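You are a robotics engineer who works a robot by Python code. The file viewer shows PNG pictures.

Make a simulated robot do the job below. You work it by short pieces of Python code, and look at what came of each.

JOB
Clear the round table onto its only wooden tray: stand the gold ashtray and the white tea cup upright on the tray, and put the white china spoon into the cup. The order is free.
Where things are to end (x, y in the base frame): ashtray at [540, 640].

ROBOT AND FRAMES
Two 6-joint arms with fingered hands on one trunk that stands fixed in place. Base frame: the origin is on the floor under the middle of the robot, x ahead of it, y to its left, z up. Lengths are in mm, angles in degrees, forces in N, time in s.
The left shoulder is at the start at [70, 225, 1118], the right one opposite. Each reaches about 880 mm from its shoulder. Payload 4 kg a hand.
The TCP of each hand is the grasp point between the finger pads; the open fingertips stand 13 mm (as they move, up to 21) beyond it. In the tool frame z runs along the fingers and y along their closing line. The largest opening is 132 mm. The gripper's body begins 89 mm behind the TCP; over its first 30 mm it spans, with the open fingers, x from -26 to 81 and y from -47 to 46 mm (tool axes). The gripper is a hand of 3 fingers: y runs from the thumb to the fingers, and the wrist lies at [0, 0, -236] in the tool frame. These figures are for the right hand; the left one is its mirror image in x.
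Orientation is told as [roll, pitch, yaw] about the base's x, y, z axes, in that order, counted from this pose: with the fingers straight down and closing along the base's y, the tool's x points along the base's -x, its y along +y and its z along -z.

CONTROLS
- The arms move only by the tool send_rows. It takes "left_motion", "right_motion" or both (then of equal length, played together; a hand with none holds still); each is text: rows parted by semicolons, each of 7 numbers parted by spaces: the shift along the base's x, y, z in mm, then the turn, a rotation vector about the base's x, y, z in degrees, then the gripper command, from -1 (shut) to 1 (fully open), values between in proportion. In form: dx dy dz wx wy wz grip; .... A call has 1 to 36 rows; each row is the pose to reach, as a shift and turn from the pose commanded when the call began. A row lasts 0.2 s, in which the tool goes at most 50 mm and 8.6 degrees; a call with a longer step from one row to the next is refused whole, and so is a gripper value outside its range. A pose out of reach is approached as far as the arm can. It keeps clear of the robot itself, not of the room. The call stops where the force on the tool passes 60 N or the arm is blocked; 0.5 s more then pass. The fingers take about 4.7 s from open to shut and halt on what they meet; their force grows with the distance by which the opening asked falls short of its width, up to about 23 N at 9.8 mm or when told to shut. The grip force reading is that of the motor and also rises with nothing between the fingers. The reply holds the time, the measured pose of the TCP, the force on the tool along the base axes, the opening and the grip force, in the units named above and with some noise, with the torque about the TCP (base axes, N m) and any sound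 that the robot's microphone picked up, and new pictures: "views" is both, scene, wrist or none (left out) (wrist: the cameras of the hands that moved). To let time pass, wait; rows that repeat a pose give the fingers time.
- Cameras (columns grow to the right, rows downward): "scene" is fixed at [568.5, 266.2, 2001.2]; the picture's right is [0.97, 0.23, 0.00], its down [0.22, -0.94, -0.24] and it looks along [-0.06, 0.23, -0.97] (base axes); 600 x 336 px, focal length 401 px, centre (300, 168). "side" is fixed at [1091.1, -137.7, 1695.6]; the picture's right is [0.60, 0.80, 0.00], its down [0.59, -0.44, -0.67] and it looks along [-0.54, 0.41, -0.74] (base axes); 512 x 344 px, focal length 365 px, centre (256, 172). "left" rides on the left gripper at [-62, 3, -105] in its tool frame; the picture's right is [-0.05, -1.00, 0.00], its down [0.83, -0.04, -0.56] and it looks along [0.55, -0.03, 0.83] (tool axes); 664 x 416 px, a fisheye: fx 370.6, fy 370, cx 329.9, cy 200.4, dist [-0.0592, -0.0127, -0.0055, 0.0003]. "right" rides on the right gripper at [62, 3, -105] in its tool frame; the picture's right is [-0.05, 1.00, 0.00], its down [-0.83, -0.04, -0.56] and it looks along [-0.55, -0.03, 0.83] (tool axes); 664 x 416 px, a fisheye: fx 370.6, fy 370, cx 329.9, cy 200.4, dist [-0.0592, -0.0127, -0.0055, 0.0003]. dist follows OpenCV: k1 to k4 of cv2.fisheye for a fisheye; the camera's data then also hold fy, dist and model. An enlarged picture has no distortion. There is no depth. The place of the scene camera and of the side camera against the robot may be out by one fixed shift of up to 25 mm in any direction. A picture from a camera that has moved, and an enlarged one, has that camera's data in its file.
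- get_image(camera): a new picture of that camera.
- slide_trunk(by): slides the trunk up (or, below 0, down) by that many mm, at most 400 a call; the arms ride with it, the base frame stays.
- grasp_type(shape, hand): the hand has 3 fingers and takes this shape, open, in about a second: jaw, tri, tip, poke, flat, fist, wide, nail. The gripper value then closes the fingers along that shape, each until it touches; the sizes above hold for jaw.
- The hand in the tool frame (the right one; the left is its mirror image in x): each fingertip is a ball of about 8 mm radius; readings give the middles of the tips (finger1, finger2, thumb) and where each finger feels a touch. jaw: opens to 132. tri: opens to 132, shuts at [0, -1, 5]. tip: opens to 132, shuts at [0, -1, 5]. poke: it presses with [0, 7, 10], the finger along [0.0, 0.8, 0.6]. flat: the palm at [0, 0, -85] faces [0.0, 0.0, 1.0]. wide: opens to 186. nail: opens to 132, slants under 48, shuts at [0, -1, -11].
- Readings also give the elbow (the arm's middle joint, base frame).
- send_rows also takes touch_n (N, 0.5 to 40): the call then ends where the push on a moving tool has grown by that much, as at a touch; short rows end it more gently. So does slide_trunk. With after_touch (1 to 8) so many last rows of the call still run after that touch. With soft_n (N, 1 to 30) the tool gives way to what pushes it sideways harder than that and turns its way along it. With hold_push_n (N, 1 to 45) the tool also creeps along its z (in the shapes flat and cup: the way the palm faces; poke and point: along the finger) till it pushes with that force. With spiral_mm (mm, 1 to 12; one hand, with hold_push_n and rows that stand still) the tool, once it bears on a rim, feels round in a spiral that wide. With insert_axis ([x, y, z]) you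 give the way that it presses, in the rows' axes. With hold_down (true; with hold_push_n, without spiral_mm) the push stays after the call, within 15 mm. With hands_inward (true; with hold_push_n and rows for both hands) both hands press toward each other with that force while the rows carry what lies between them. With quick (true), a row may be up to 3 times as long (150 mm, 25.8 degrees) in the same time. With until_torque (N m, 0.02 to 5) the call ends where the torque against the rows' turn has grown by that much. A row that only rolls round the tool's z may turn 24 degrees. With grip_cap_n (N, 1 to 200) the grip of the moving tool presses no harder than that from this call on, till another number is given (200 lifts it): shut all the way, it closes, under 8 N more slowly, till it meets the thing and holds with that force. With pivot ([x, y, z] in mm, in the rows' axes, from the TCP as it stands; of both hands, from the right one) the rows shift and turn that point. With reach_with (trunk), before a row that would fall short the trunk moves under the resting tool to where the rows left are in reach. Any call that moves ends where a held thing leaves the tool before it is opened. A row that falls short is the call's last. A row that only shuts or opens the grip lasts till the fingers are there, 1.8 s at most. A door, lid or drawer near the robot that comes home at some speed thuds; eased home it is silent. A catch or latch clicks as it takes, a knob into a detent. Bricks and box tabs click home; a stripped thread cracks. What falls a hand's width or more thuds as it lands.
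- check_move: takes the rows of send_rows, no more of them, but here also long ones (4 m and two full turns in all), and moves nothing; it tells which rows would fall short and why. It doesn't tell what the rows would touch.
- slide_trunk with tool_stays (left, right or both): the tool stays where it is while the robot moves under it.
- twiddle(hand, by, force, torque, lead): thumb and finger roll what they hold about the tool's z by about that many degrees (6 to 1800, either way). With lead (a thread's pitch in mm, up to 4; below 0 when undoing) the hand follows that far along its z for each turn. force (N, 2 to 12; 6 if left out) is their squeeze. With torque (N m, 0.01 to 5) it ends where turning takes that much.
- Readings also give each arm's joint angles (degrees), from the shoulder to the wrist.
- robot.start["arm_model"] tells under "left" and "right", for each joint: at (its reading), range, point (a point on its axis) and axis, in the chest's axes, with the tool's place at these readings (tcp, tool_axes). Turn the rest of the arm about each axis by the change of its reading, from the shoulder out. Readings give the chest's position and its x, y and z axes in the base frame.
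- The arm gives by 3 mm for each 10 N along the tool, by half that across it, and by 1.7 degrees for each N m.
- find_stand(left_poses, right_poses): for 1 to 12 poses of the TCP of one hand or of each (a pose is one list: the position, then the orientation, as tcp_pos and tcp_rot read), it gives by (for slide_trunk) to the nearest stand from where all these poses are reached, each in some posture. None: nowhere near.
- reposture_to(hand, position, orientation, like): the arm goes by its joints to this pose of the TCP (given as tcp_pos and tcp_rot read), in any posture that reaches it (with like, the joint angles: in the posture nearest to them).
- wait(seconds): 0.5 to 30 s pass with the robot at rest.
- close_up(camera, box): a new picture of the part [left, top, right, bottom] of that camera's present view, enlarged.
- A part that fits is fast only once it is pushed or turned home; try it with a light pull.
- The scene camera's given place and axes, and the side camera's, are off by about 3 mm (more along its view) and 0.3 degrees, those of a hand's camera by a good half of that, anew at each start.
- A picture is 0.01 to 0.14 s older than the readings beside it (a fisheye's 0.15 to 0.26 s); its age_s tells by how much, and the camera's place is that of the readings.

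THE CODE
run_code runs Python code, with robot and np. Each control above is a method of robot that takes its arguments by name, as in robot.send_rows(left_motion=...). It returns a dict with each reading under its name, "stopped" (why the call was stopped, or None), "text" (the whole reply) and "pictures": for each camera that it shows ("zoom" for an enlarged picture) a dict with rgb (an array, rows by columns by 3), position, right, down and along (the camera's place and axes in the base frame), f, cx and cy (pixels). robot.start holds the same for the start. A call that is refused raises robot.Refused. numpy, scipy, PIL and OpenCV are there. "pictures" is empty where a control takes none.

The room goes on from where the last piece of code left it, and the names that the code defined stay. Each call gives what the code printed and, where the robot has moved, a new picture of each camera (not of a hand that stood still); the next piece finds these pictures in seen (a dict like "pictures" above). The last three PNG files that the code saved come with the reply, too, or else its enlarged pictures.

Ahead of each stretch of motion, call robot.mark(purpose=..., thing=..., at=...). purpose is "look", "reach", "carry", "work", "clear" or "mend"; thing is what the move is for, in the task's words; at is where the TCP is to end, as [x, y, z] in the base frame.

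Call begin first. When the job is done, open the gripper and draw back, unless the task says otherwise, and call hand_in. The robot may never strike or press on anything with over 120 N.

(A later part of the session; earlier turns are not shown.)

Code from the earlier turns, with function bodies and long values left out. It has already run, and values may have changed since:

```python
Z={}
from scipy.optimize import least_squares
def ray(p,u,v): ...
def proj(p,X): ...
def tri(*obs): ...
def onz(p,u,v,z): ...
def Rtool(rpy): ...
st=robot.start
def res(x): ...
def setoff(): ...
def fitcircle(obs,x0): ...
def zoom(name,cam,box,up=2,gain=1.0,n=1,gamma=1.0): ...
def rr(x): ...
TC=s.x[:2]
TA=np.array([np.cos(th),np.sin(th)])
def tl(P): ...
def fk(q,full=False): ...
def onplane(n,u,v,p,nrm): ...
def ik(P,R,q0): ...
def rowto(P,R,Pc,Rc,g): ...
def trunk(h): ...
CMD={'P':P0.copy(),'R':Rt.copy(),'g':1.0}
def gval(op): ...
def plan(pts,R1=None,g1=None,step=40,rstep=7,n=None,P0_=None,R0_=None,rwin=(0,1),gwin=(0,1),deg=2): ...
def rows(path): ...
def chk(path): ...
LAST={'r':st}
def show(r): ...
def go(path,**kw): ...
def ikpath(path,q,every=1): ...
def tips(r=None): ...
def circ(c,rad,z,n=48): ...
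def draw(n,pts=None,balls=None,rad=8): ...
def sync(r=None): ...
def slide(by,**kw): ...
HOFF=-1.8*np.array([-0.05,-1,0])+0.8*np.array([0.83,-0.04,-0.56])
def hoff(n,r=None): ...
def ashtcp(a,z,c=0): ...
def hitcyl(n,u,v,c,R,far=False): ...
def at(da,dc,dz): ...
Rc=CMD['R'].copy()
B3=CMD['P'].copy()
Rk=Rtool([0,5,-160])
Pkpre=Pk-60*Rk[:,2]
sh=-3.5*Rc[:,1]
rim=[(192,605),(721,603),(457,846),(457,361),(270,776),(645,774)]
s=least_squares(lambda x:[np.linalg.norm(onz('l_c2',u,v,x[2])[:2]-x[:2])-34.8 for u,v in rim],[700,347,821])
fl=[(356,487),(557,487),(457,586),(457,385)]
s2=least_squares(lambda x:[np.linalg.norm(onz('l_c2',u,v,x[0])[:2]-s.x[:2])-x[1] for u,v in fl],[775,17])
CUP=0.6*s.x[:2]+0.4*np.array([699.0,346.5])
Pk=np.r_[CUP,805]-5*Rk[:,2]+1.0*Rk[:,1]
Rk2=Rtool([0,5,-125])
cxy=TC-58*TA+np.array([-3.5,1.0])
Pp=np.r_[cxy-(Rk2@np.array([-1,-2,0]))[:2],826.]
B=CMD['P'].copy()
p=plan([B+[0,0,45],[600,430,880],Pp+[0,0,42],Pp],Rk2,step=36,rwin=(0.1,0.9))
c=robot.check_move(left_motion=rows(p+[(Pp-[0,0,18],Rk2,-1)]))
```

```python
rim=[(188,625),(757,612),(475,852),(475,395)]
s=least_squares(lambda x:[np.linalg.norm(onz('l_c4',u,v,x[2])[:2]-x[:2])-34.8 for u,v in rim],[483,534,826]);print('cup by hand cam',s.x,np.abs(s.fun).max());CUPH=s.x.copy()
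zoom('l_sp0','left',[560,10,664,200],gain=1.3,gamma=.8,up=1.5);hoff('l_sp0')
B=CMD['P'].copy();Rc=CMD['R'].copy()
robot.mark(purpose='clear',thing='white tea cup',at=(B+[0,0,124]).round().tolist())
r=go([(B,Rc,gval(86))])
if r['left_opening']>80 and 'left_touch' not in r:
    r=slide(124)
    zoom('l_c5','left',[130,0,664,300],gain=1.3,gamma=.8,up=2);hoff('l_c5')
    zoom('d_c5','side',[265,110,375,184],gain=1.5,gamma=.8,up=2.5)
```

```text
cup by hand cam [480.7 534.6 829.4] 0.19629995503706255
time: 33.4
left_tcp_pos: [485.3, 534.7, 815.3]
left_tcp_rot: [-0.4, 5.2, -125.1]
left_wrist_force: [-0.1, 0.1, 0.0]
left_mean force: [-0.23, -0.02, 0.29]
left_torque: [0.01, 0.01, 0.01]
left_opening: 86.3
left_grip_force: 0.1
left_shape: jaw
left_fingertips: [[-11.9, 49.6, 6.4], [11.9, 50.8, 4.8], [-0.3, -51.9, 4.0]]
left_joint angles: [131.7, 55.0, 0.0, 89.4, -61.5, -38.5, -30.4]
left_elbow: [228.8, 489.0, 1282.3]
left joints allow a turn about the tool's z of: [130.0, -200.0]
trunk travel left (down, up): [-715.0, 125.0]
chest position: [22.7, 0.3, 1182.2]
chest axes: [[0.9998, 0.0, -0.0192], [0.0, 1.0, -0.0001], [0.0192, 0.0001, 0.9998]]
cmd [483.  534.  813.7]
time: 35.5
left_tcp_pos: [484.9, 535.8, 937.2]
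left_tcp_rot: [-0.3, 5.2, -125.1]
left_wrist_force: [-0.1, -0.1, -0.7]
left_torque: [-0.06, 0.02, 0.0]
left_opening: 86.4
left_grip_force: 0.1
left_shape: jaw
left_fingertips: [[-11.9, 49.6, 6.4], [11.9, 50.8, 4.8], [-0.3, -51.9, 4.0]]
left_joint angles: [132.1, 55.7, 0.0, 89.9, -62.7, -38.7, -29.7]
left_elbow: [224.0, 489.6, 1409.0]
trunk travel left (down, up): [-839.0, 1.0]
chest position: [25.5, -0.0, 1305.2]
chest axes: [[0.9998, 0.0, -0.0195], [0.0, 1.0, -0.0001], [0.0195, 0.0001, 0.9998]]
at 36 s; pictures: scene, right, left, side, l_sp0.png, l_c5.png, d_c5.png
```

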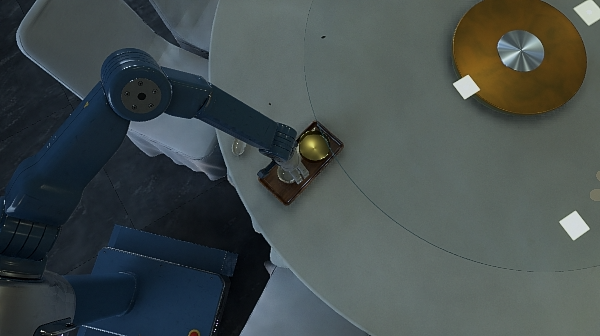

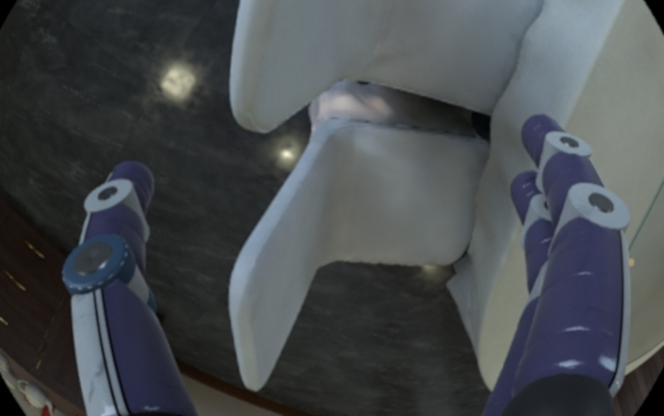

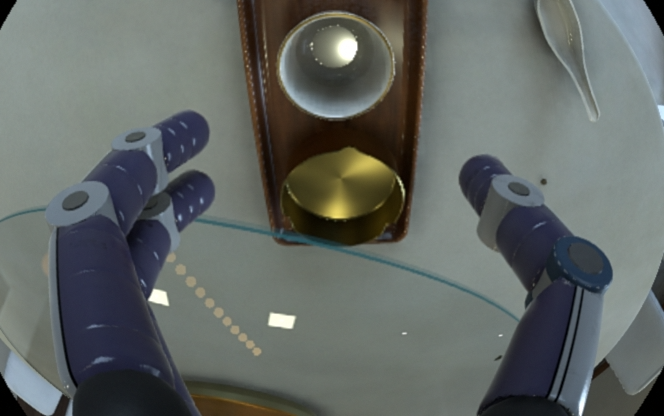

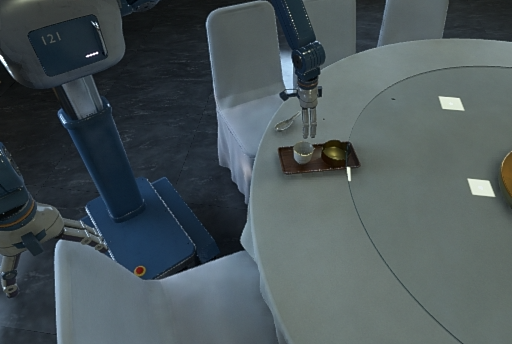

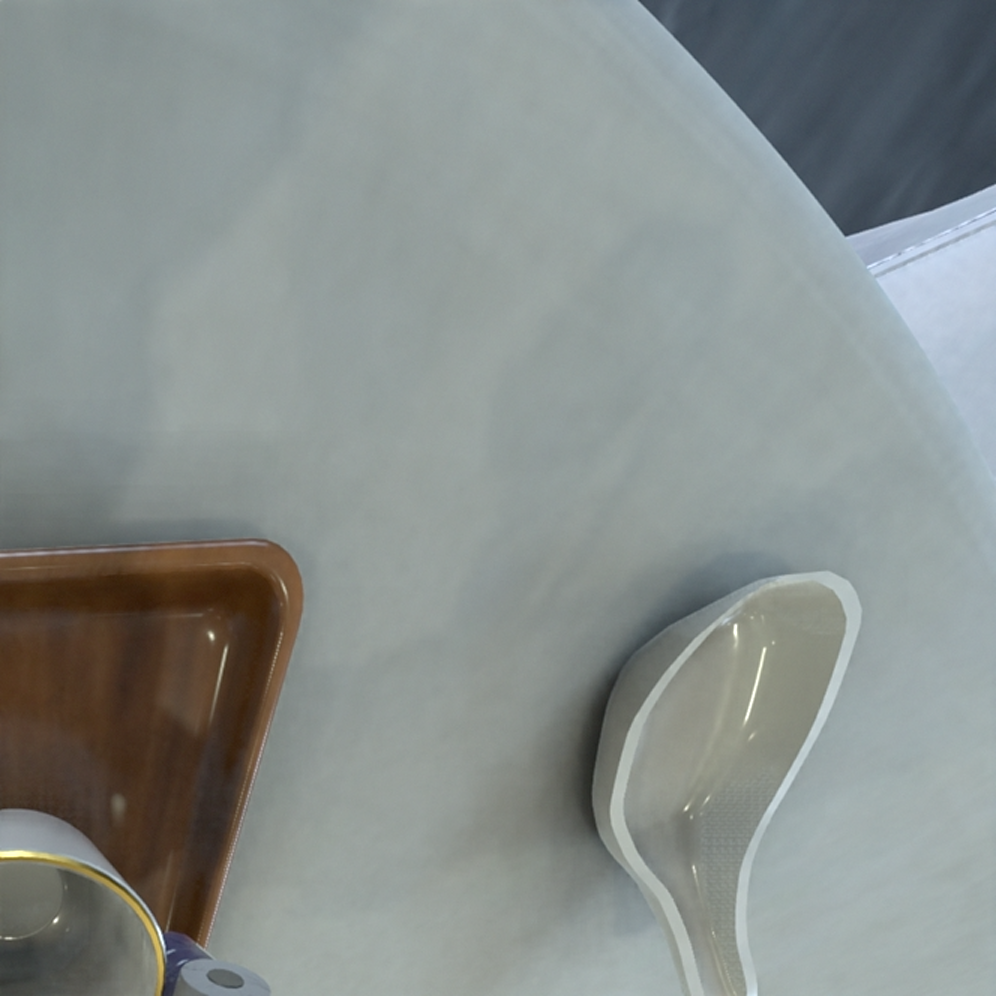

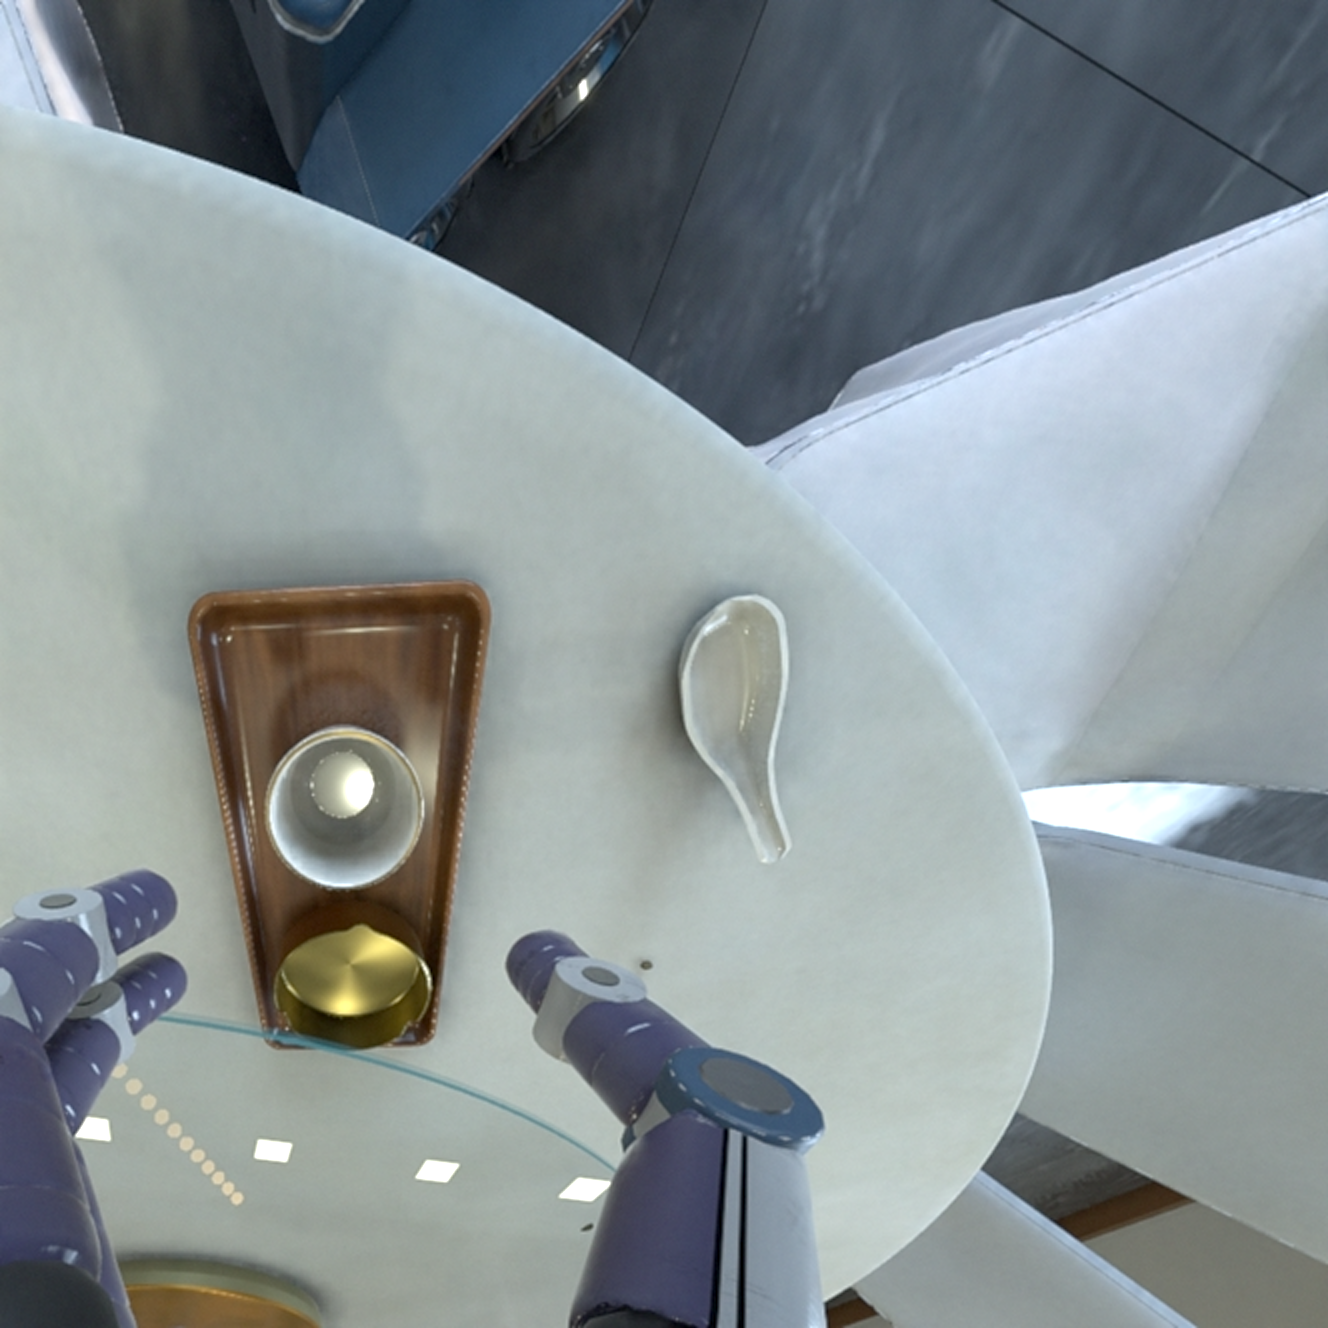

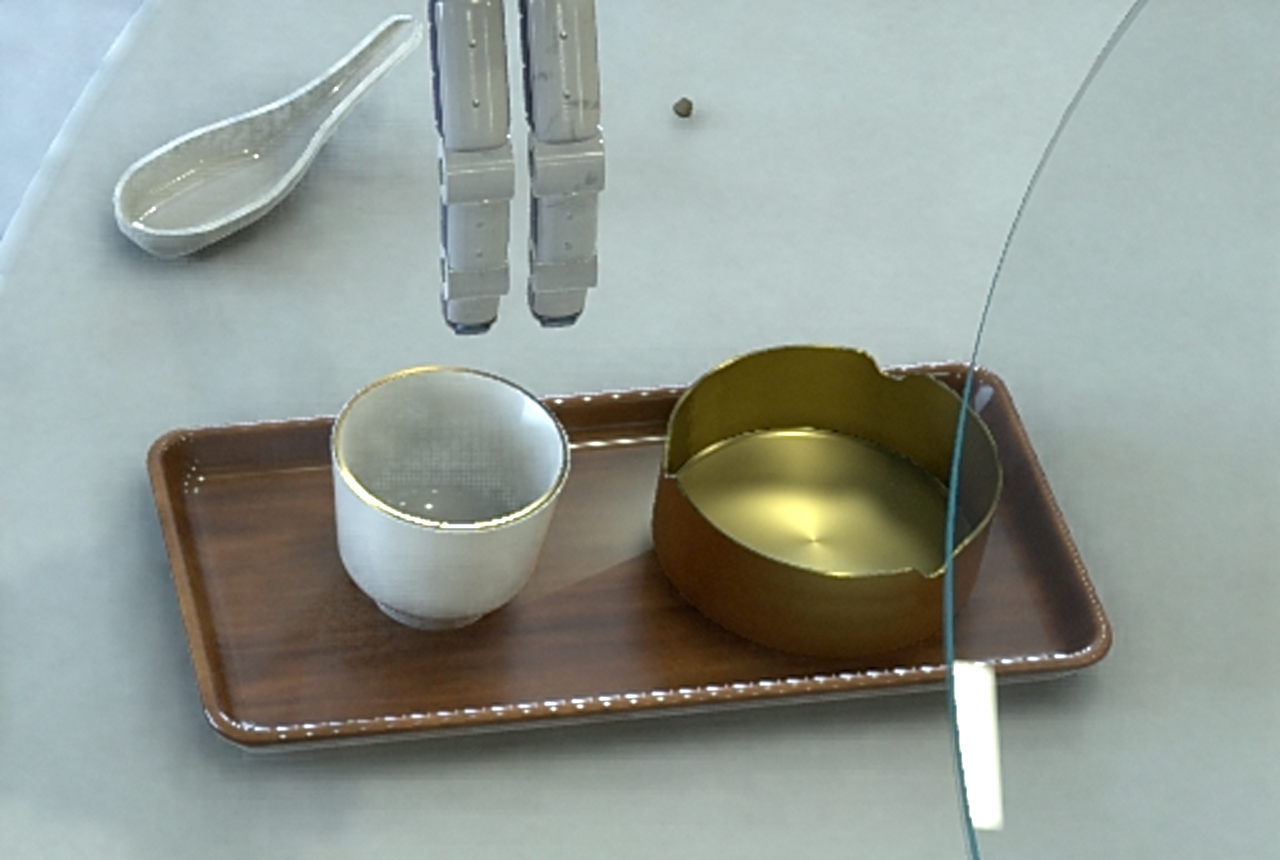

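```python
zoom('l_sp1','left',[515,0,625,130],gain=1.2,gamma=.9,up=2,n=3);hoff('l_sp1')
zoom('l_c6','left',[265,0,405,135],gain=1.2,gamma=.9,up=1.5,n=3);hoff('l_c6')
zoom('d_sp1','side',[268,106,316,138],gain=1.4,gamma=1.2,up=2.5,n=8)
```

```text
at 36 s; pictures: l_sp1.png, l_c6.png, d_sp1.png
```

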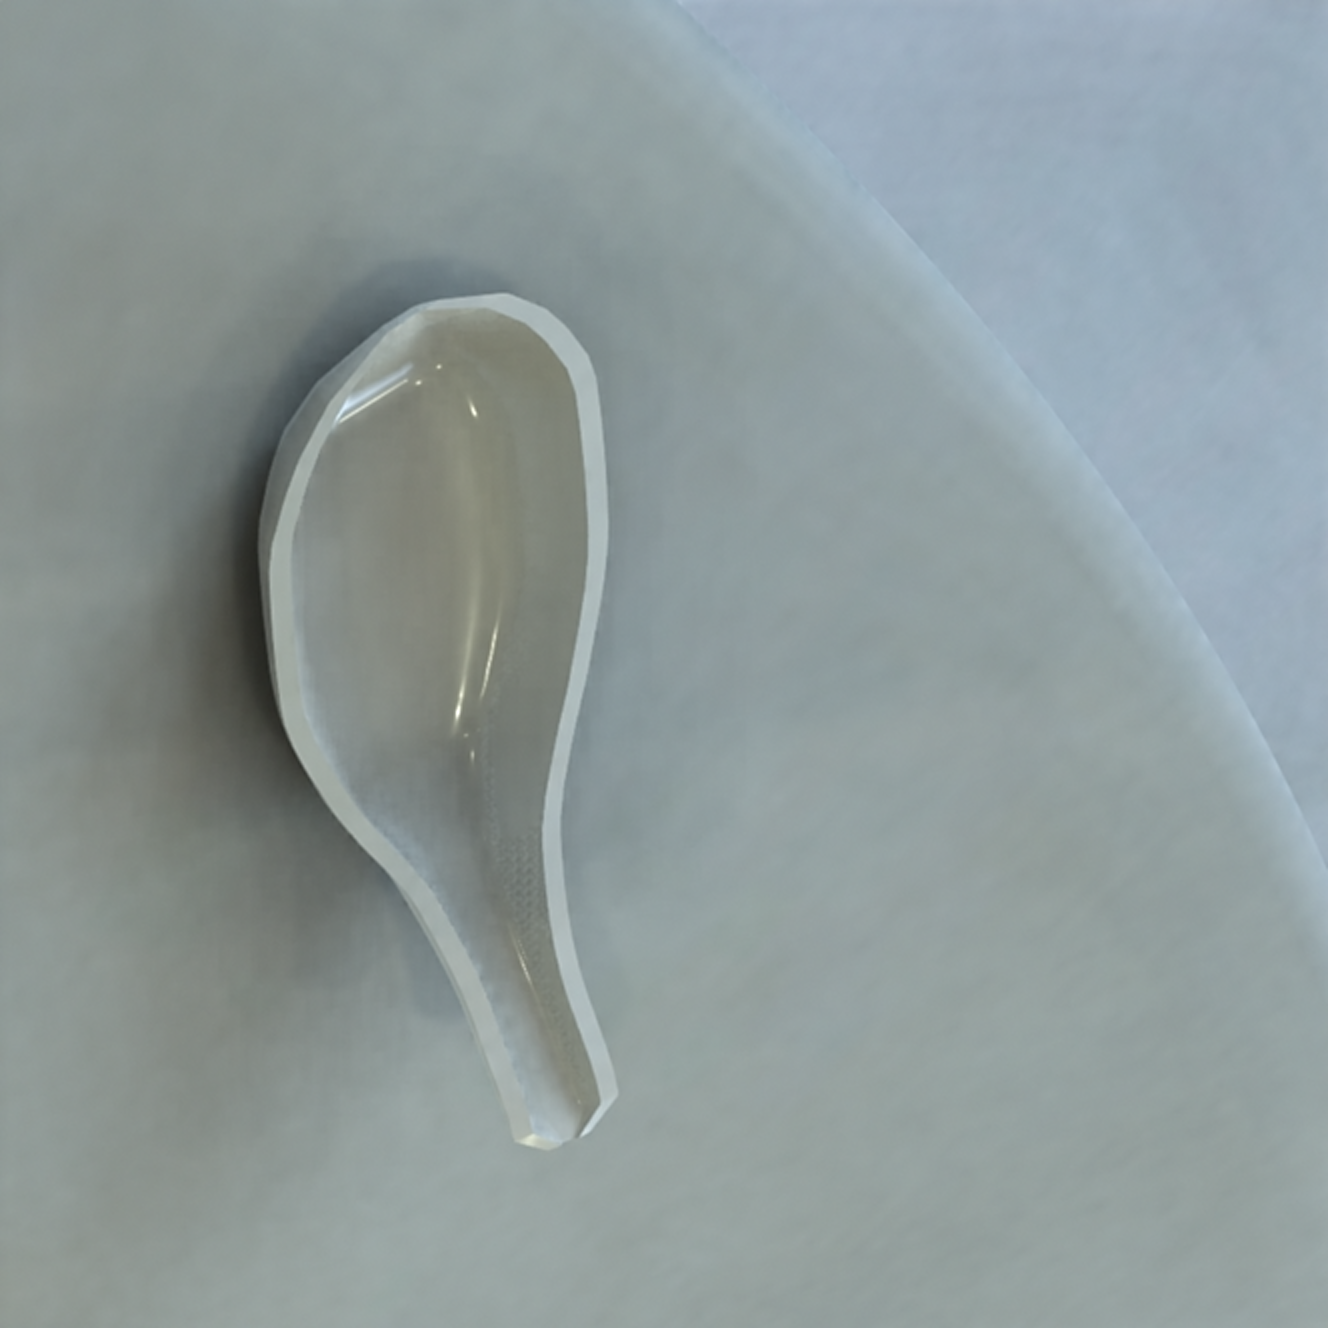

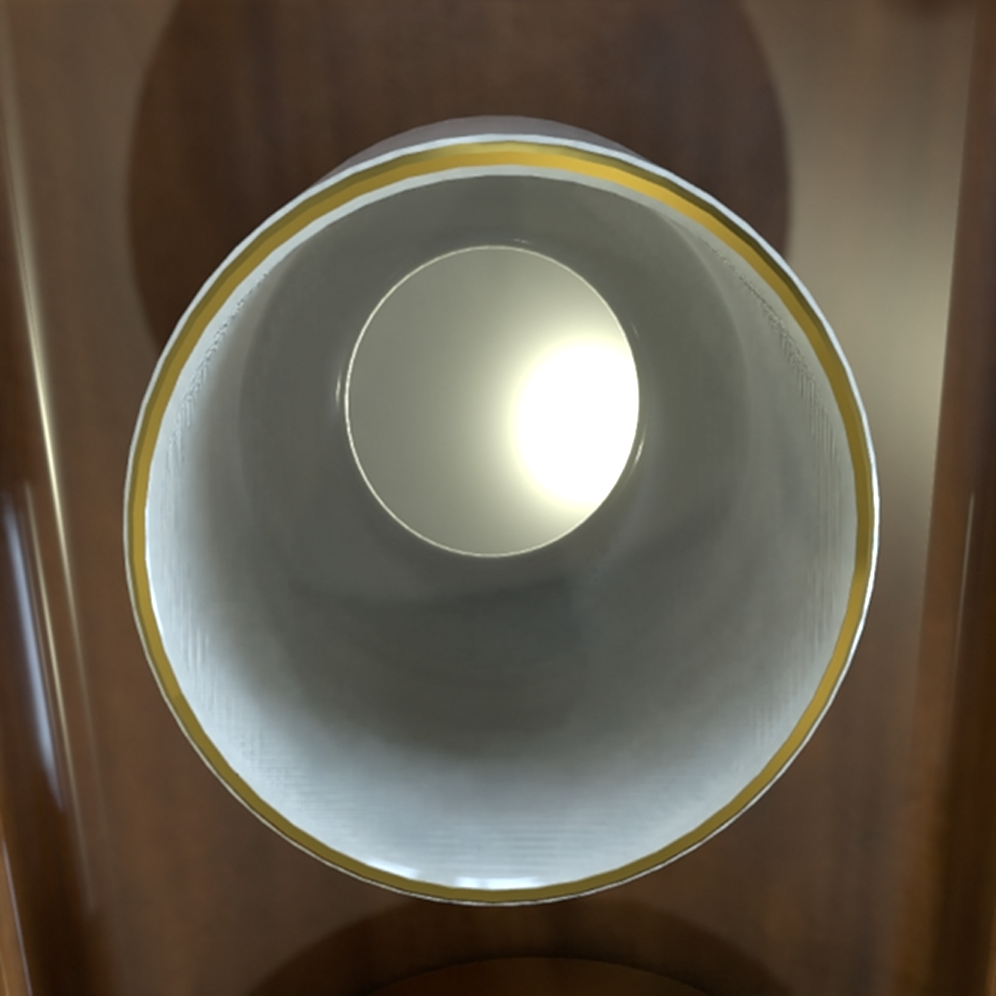

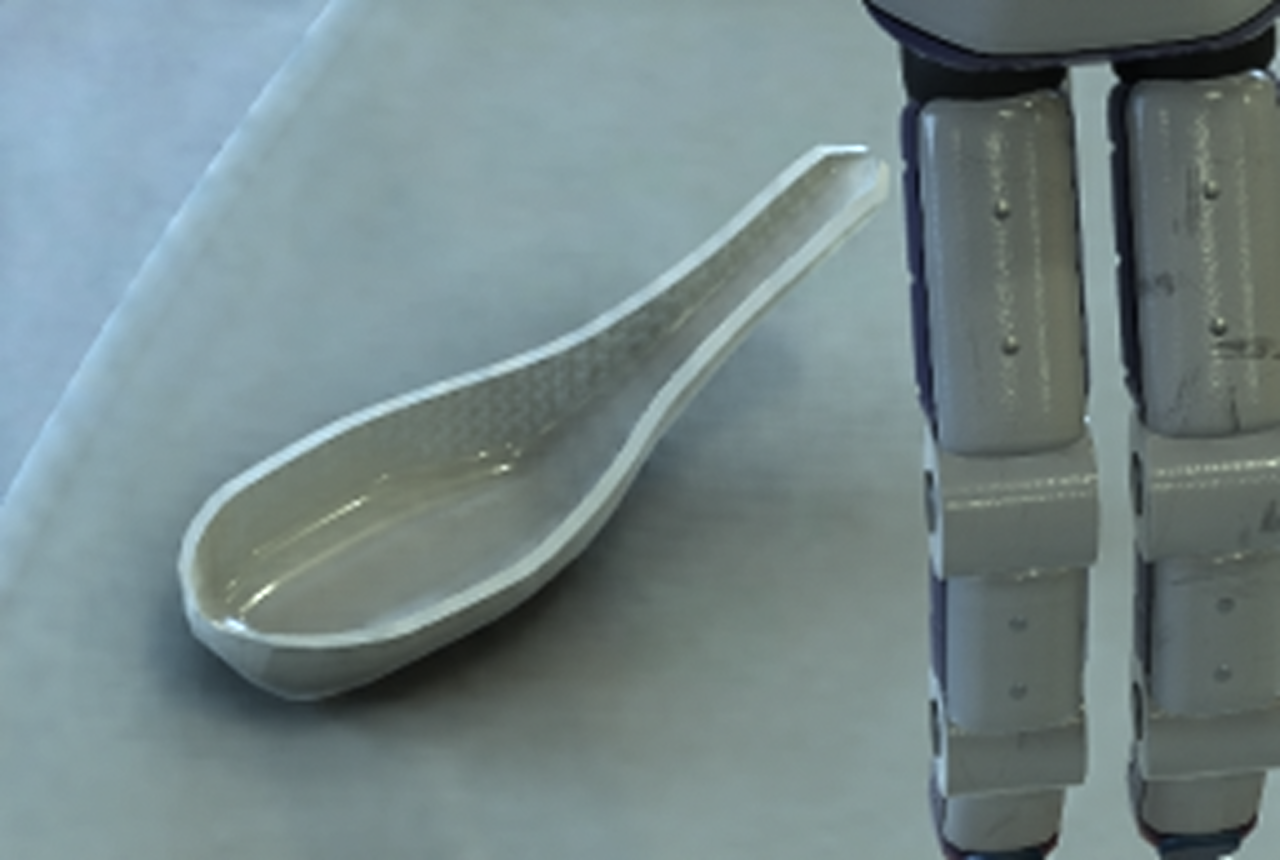

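```python
from scipy.interpolate import PchipInterpolator
Z['l_spoon']['off']=Rtool(st['left_tcp_rot'])@HOFF
# outer rim points; side +1 = +x side, -1 = -x side
SP={'s_spoon':{-1:[(632,112),(626,150),(616,200),(604,245),(590,280),(560,325),(528,380),(512,425),(501,485),(507,525),(525,550)],1:[(688,122),(680,160),(671,205),(667,250),(666,300),(673,345),(677,390),(676,425),(665,470),(648,518),(615,553)]},
'd_sp1':{-1:[(820,146),(770,190),(720,232),(660,277),(590,323),(520,353),(430,386),(340,420),(280,452),(220,489),(180,550)],1:[(880,200),(830,243),(770,296),(710,358),(660,418),(615,490),(540,571),(480,602),(400,637),(330,648)]},
'l_spoon':{1:[(232,495),(310,497),(385,498),(450,491),(520,477),(600,443),(700,410),(790,388),(880,393),(960,406),(1010,445)],-1:[(200,628),(290,628),(370,631),(430,642),(475,656),(540,697),(610,731),(670,747),(750,748),(830,744),(900,717),(970,672)]},
'l_sp1':{-1:[(618,1093),(603,1040),(582,985),(567,920),(560,840),(566,770),(584,690),(603,590),(608,510),(604,430),(592,360),(550,313)],1:[(514,1139),(497,1085),(470,1015),(440,955),(405,893),(360,845),(315,787),(283,722),(272,630),(272,550),(300,460)]},
'l_sp0':{-1:[(757,990),(747,920),(752,865),(775,813),(820,730),(850,660),(862,612)],1:[(690,990),(670,925),(645,887),(618,845),(611,800),(630,730),(665,677)]}}
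KN=np.array([0,4,10,20,32,44,56,68,80,92,104,114,121.])
def spoon_curve(x,sg,ss):
    w=PchipInterpolator(KN,x[3:16])(ss);h=PchipInterpolator(KN,x[16:29])(ss);th=np.radians(x[2])
    a=np.array([np.cos(th),np.sin(th)]);c=np.array([a[1],-a[0]])
    return np.c_[x[:2]+(ss-121)[:,None]*a+sg*w[:,None]*c,h]
ss=np.linspace(0,121,243)
def dray(C,o,d):
    V=C-o;Pp=V-np.outer(V@d,d);A=Pp[:-1];Bv=Pp[1:]-A
    t=np.clip(-(A*Bv).sum(1)/(Bv*Bv).sum(1),0,1);Q=A+t[:,None]*Bv;i=np.argmin((Q*Q).sum(1))
    return np.linalg.norm(Q[i])*np.sign(np.cross(Bv[i],Q[i])@d)
names=list(SP)
RAYS={n:{sg:[ray(n,*uv) for uv in SP[n][sg]] for sg in(1,-1)} for n in names}
def rs(x):
    r=[];C={sg:spoon_curve(x,sg,ss) for sg in(1,-1)}
    for k,n in enumerate(names):
        off=x[29+3*k:32+3*k];r+=list(off*(0.25 if n[0]=='l' else 0.1))
        for sg in(1,-1):
            for j,(o,d) in enumerate(RAYS[n][sg]):
                if j==0 and n!='l_sp0': r+=list(np.cross(C[sg][-1]-o-off,d))
                else: r.append(dray(C[sg],o+off,d))
    r+=list(1.0*np.diff(np.diff(x[16:29])/np.diff(KN)))+[0.3*(x[3]-4)]+list(0.3*np.diff(np.diff(x[3:16])/np.diff(KN)))
    return np.array(r)
x0=np.r_[304,679,91.5,[4,12,17,21,22,21,17,13,10,8.5,7.7,7.3,7],[782,782,782,782,782,783,784,786,789,793,798,802,805],np.zeros(15)]
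s=least_squares(rs,x0);XS=s.x.copy()
print(XS[:3],'\nw',XS[3:16],'\nh',XS[16:29],'\n',XS[29:].reshape(-1,3),np.sqrt(np.mean(s.fun**2)))
print('slope',np.degrees(np.arctan(np.diff(XS[16:29])/np.diff(KN))))
rim=[(124,525),(880,510),(500,907),(500,134),(238,797),(770,785)]
s=least_squares(lambda x:[np.linalg.norm(onz('l_c6',u,v,x[2])[:2]-x[:2])-34.8 for u,v in rim],[483,534,826]);print('cup by hand cam',s.x,np.abs(s.fun).max())
print(fitcircle([('l_c6',rim),('l_c4',[(188,625),(757,612),(475,852),(475,395)])],[483,534,826,35]))
print('floor',fitcircle([('l_c6',[(346,402),(640,400),(492,246),(492,556)]),('l_c4',[(365,480),(560,485),(465,562)])],[483,534,776,17]))
print('cup side',fitcircle([('d_c5',[(332,440),(440,366),(571,452),(465,531)]),('s_c4',[(468,540),(495,582),(560,607)])],[483,534,826,35]))
print('crumb',tri(('l_c5',646,965),('d_c5',683,107)))
```

```text
[302.2 680.   90.7] 
w [ 4.2 10.9 16.4 20.4 21.4 21.3 18.3 14.3  9.8  8.1  7.2  7.4  7.4] 
h [781.5 781.  780.1 780.  779.9 779.8 781.1 783.  786.5 790.4 794.9 798.7
 800.8] 
 [[-1.7  1.5  0.3]
 [-1.4 -1.3 -0.1]
 [-0.8 -0.5 -0.1]
 [ 0.5  0.7  0.1]
 [ 0.8 -0.3 -0.1]] 0.15443426176193245
slope [-8.2 -8.4 -0.6 -0.3 -0.5  6.3  8.7 16.6 17.7 20.6 20.9 17.1]
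cup by hand cam [481.1 533.4 829.5] 0.2290772975895763
(array([480.7, 533.4, 830.6,  34.5]), np.float64(0.9))
floor (array([480.5, 533.1, 780.9,  16.1]), np.float64(0.7))
cup side (array([486.5, 531.1, 834. ,  35.2]), np.float64(1.7))
crumb (array([360.3, 761. , 763.7]), [0.7, 0.7])
at 36 s; pictures: none, as the robot has not moved
```

```python
trunk(188);sync();qn=LAST['r']['left_joint angles'];print(fk(qn)[0],CMD['P'])
def spt(s_,x=None):
    x=XS if x is None else x
    return (spoon_curve(x,1,np.array([s_]))[0]+spoon_curve(x,-1,np.array([s_]))[0])/2
G=spt(100.)-[0,0,2.5];print(G)
for roll,pitch,d in[(0,20,(0,0,0)),(0,22,(0,0,0)),(0,22,(0,-4,10)),(0,22,(0,-8,20)),(0,22,(0,-12,30)),(0,30,(0,-12,30)),(0,35,(0,-12,30)),(-5,26,(0,-12,30)),(-3,22,(0,0,0)),(-8,30,(0,-12,30)),(0,40,(20,-20,50))]:
    R=Rtool([roll,pitch,-89.3]);P=G-4.5*R[:,2]+d
    q,e=ik(P,R,[117,75,0,90,-110,-32,35])
    pth=plan([P+[80,-50,20],P],R,n=8)
    print(roll,pitch,d,q.round(0),round(e,1),robot.check_move(left_motion=rows(pth))['text'].split('\n')[0][:150])
```

```text
[483.8 535.7 937.1] [484.9 535.8 937.2]
[302.5 659.  790.8]
0 20 (0, 0, 0) [ 115.   78.    0.   89. -118.  -30.   36.] 0.0 every row is in reach
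0 22 (0, 0, 0) [ 113.   76.    0.   90. -123.  -31.   43.] 0.0 every row is in reach
0 22 (0, -4, 10) [ 124.   86.    0.   92. -125.  -41.   33.] 0.0 every row is in reach
0 22 (0, -8, 20) [ 129.   90.    0.   93. -126.  -46.   30.] 5.9 every row is in reach
0 22 (0, -12, 30) [ 131.   90.    0.   94. -125.  -49.   30.] 11.9 every row is in reach
0 30 (0, -12, 30) [ 128.   90.    0.   99. -139.  -54.   42.] 2.3 every row is in reach
0 35 (0, -12, 30) [ 116.   76.    0.  101. -142.  -50.   61.] 0.0 every row is in reach
-5 26 (0, -12, 30) [ 123.   81.    0.   96. -124.  -48.   39.] 0.0 every row is in reach
-3 22 (0, 0, 0) [ 110.   72.    0.   88. -115.  -30.   41.] 0.0 every row is in reach
-8 30 (0, -12, 30) [ 114.   69.    0.   95. -120.  -45.   50.] 0.0 every row is in reach
0 40 (20, -20, 50) [ 114.   68.    0.  103. -141.  -55.   69.] 0.0 every row is in reach
at 36 s; pictures: scene, side
```

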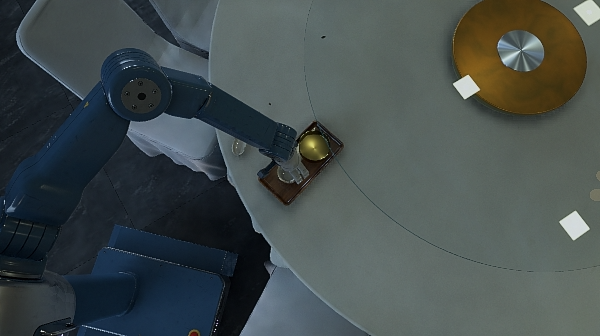

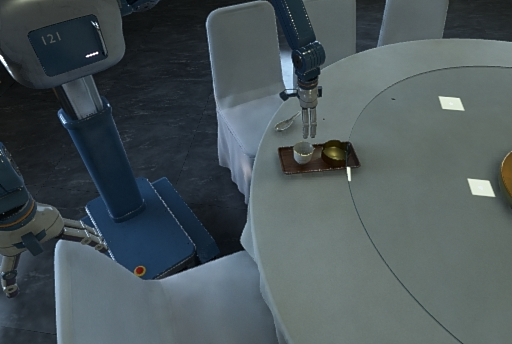

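```python
Rs=Rtool([-1.5,21,-89.3]);Ps=G-4.5*Rs[:,2]
Rsp=Rtool([-7,26,-89.3]);Psp=Ps+[3,-11,28]
p=plan([[420,590,872],[335,632,840],Psp],Rsp,gval(40),step=34,gwin=(0.05,0.9))
q=qn;worst=0;m2=0
for P,R,g in p+plan([Ps],Rs,n=4,P0_=Psp,R0_=Rsp):
    q,e=ik(P,R,q);worst=max(worst,e);m2=max(m2,q[1]);print(P,q.round(0),round(e,1))
c=robot.check_move(left_motion=rows(p+[(Ps,Rs,gval(30))]));print(c['text'])
if worst<0.5 and m2<82 and c['text'].startswith('every'):
    robot.mark(purpose='reach',thing='white china spoon',at=Ps.round().tolist())
    r=go(p)
    zoom('l_sp2','left',[210,0,470,230],gain=1.2,gamma=.9,up=2,n=2);hoff('l_sp2')
    zoom('d_sp2','side',[255,88,325,135],gain=1.4,gamma=1,up=2.5,n=4)
    zoom('s_sp2','scene',[190,108,290,164],gain=1.5,gamma=1,up=2,n=4)
    C=np.vstack([spoon_curve(XS,sg,np.linspace(0,121,25)) for sg in(1,-1)])
    for n in('l_sp2','d_sp2','s_sp2'): draw(n,C,tips())
```

```text
[480.9 539.2 933.2] [132.  56.   0.  90. -65. -38. -28.] 0.0
[468.8 549.  921.5] [131.  58.   0.  91. -71. -38. -21.] 0.0
[449.2 564.4 903.6] [130.  61.   0.  92. -80. -38. -10.] 0.0
[427.5 580.3 885.8] [128.  63.   0.  93. -88. -38.   0.] 0.0
[404.4 595.8 869.6] [126.  66.   0.  93. -96. -39.  10.] 0.0
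[378.8 610.4 856.5] [ 125.   69.    0.   94. -104.  -41.   19.] 0.0
[351.6 623.8 845.6] [ 124.   73.    0.   95. -110.  -44.   27.] 0.0
[326.3 636.3 834. ] [ 121.   74.    0.   94. -115.  -44.   34.] 0.0
[310.7 643.9 825.9] [ 119.   74.    0.   94. -117.  -44.   40.] 0.0
[305.6 646.4 823. ] [ 117.   73.    0.   94. -117.  -43.   41.] 0.0
[305.1 648.2 818.3] [ 117.   74.    0.   93. -117.  -42.   41.] 0.0
[304.1 651.9 809. ] [ 115.   75.    0.   91. -118.  -37.   40.] 0.0
[303.1 655.5 799.7] [ 114.   75.    0.   90. -117.  -33.   39.] 0.0
[302.6 657.4 795. ] [ 112.   75.    0.   89. -117.  -30.   39.] 0.0
every row is in reach
left fingertips at the last pose, as now bent (base frame): [[352.0, 649.0, 785.0], [353.0, 671.0, 794.0], [250.0, 657.0, 793.0]]
time: 38.0
left_tcp_pos: [305.5, 646.0, 823.8]
left_tcp_rot: [-7.4, 26.2, -89.2]
left_wrist_force: [0.1, 0.6, -1.2]
left_torque: [-0.01, 0.02, 0.0]
left_opening: 40.1
left_grip_force: 0.0
left_shape: jaw
left_fingertips: [[-11.2, 27.9, 5.3], [11.6, 27.5, 5.3], [-0.7, -29.0, 4.6]]
left_joint angles: [116.2, 71.8, 0.0, 93.3, -116.3, -42.9, 42.2]
left_elbow: [172.3, 529.0, 1323.7]
left joints allow a turn about the tool's z of: [210.0, -130.0]
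trunk travel left (down, up): [-839.0, 1.0]
chest position: [25.0, -0.2, 1305.3]
chest axes: [[0.9998, 0.0, -0.0191], [0.0, 1.0, 0.0], [0.0191, 0.0, 0.9998]]
cmd [305.6 646.4 823. ]
at 38 s; pictures: scene, left, side, l_sp2.png, d_sp2.png, s_sp2.png
```

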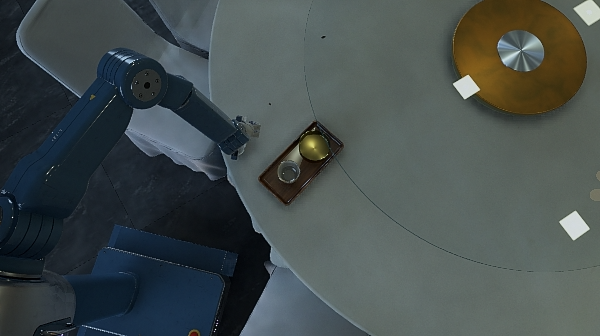

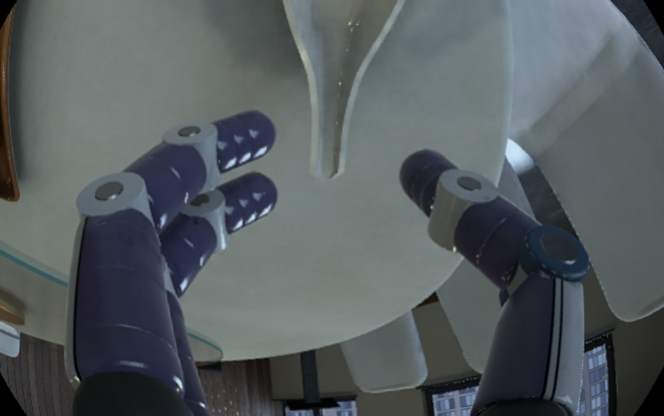

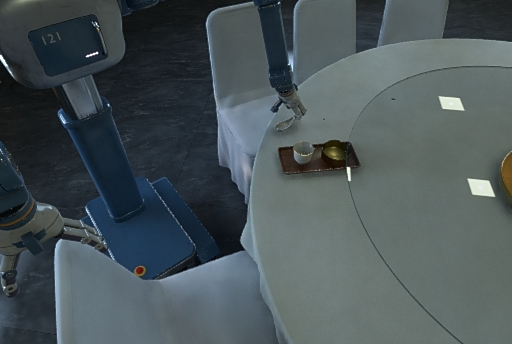

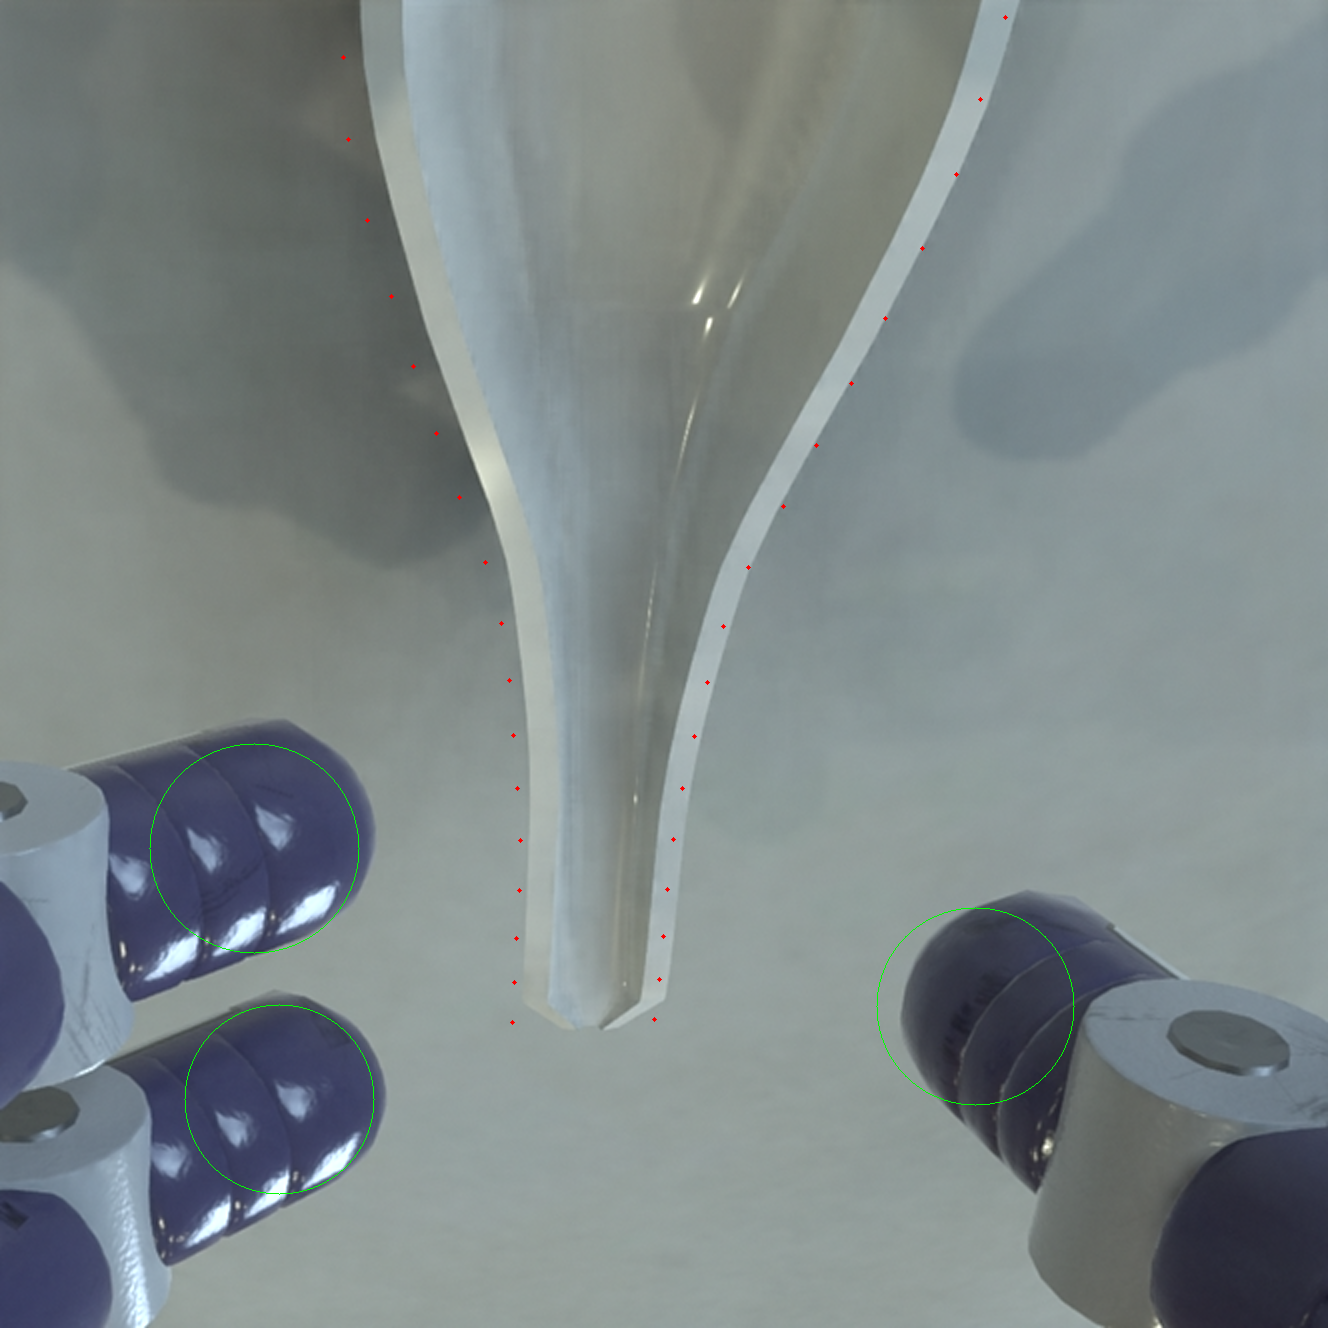

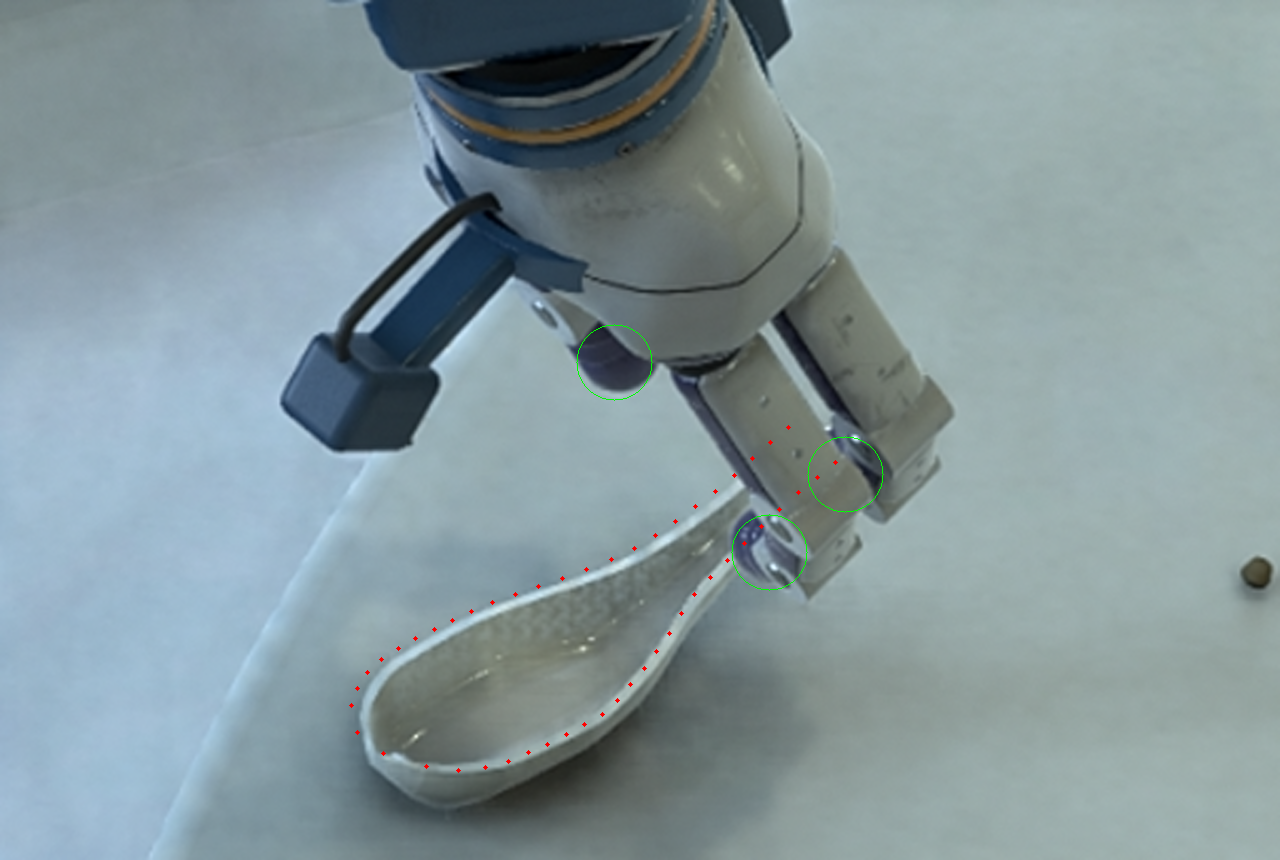

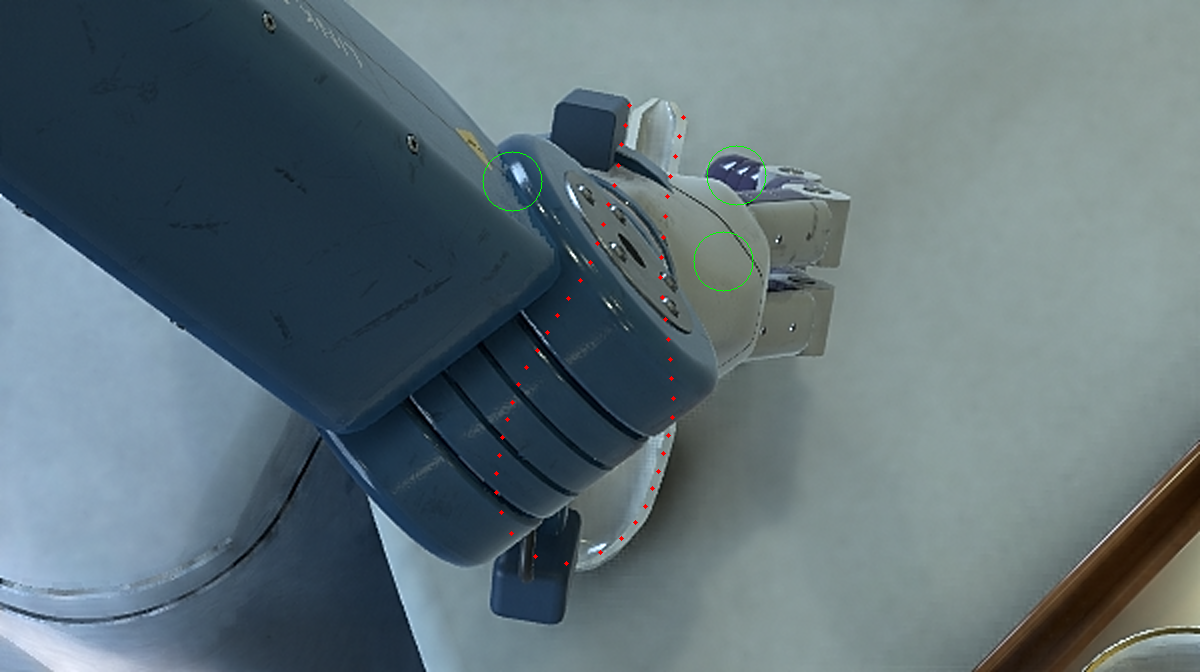

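```python
G2=G+[0.8,-0.3,-0.9];Ps=G2-4.8*Rs[:,2]
r=go(plan([Ps],Rs,gval(28),n=4))
print(tips())
zoom('l_sp3','left',[210,0,470,230],gain=1.2,gamma=.9,up=2,n=2);hoff('l_sp3')
zoom('d_sp3','side',[255,88,325,135],gain=1.4,gamma=1,up=2.5,n=4)
zoom('s_sp3','scene',[190,108,290,164],gain=1.5,gamma=1,up=2,n=4)
for n in('l_sp3','d_sp3','s_sp3'): draw(n,C,tips())
```

```text
time: 39.3
left_tcp_pos: [302.5, 656.2, 794.7]
left_tcp_rot: [-2.0, 21.1, -89.3]
left_wrist_force: [-0.7, 0.5, -0.1]
left_torque: [0.01, 0.0, -0.01]
left_opening: 30.6
left_grip_force: 0.1
left_shape: jaw
left_fingertips: [[-11.8, 22.1, 5.1], [12.4, 22.9, 5.0], [-0.4, -22.8, 3.2]]
left_joint angles: [111.7, 73.9, 0.0, 88.5, -116.2, -30.2, 39.2]
left_elbow: [164.9, 534.7, 1310.8]
left joints allow a turn about the tool's z of: [210.0, -130.0]
trunk travel left (down, up): [-839.0, 1.0]
chest position: [24.2, -0.1, 1306.9]
chest axes: [[0.9998, 0.0, -0.0191], [0.0, 1.0, -0.0001], [0.0191, 0.0001, 0.9998]]
cmd [303.4 657.  794.4]
[[324.5 647.6 785. ]
 [325.  670.1 793.8]
 [279.6 656.4 792.3]]
at 39 s; pictures: scene, left, side, l_sp3.png, d_sp3.png, s_sp3.png
```

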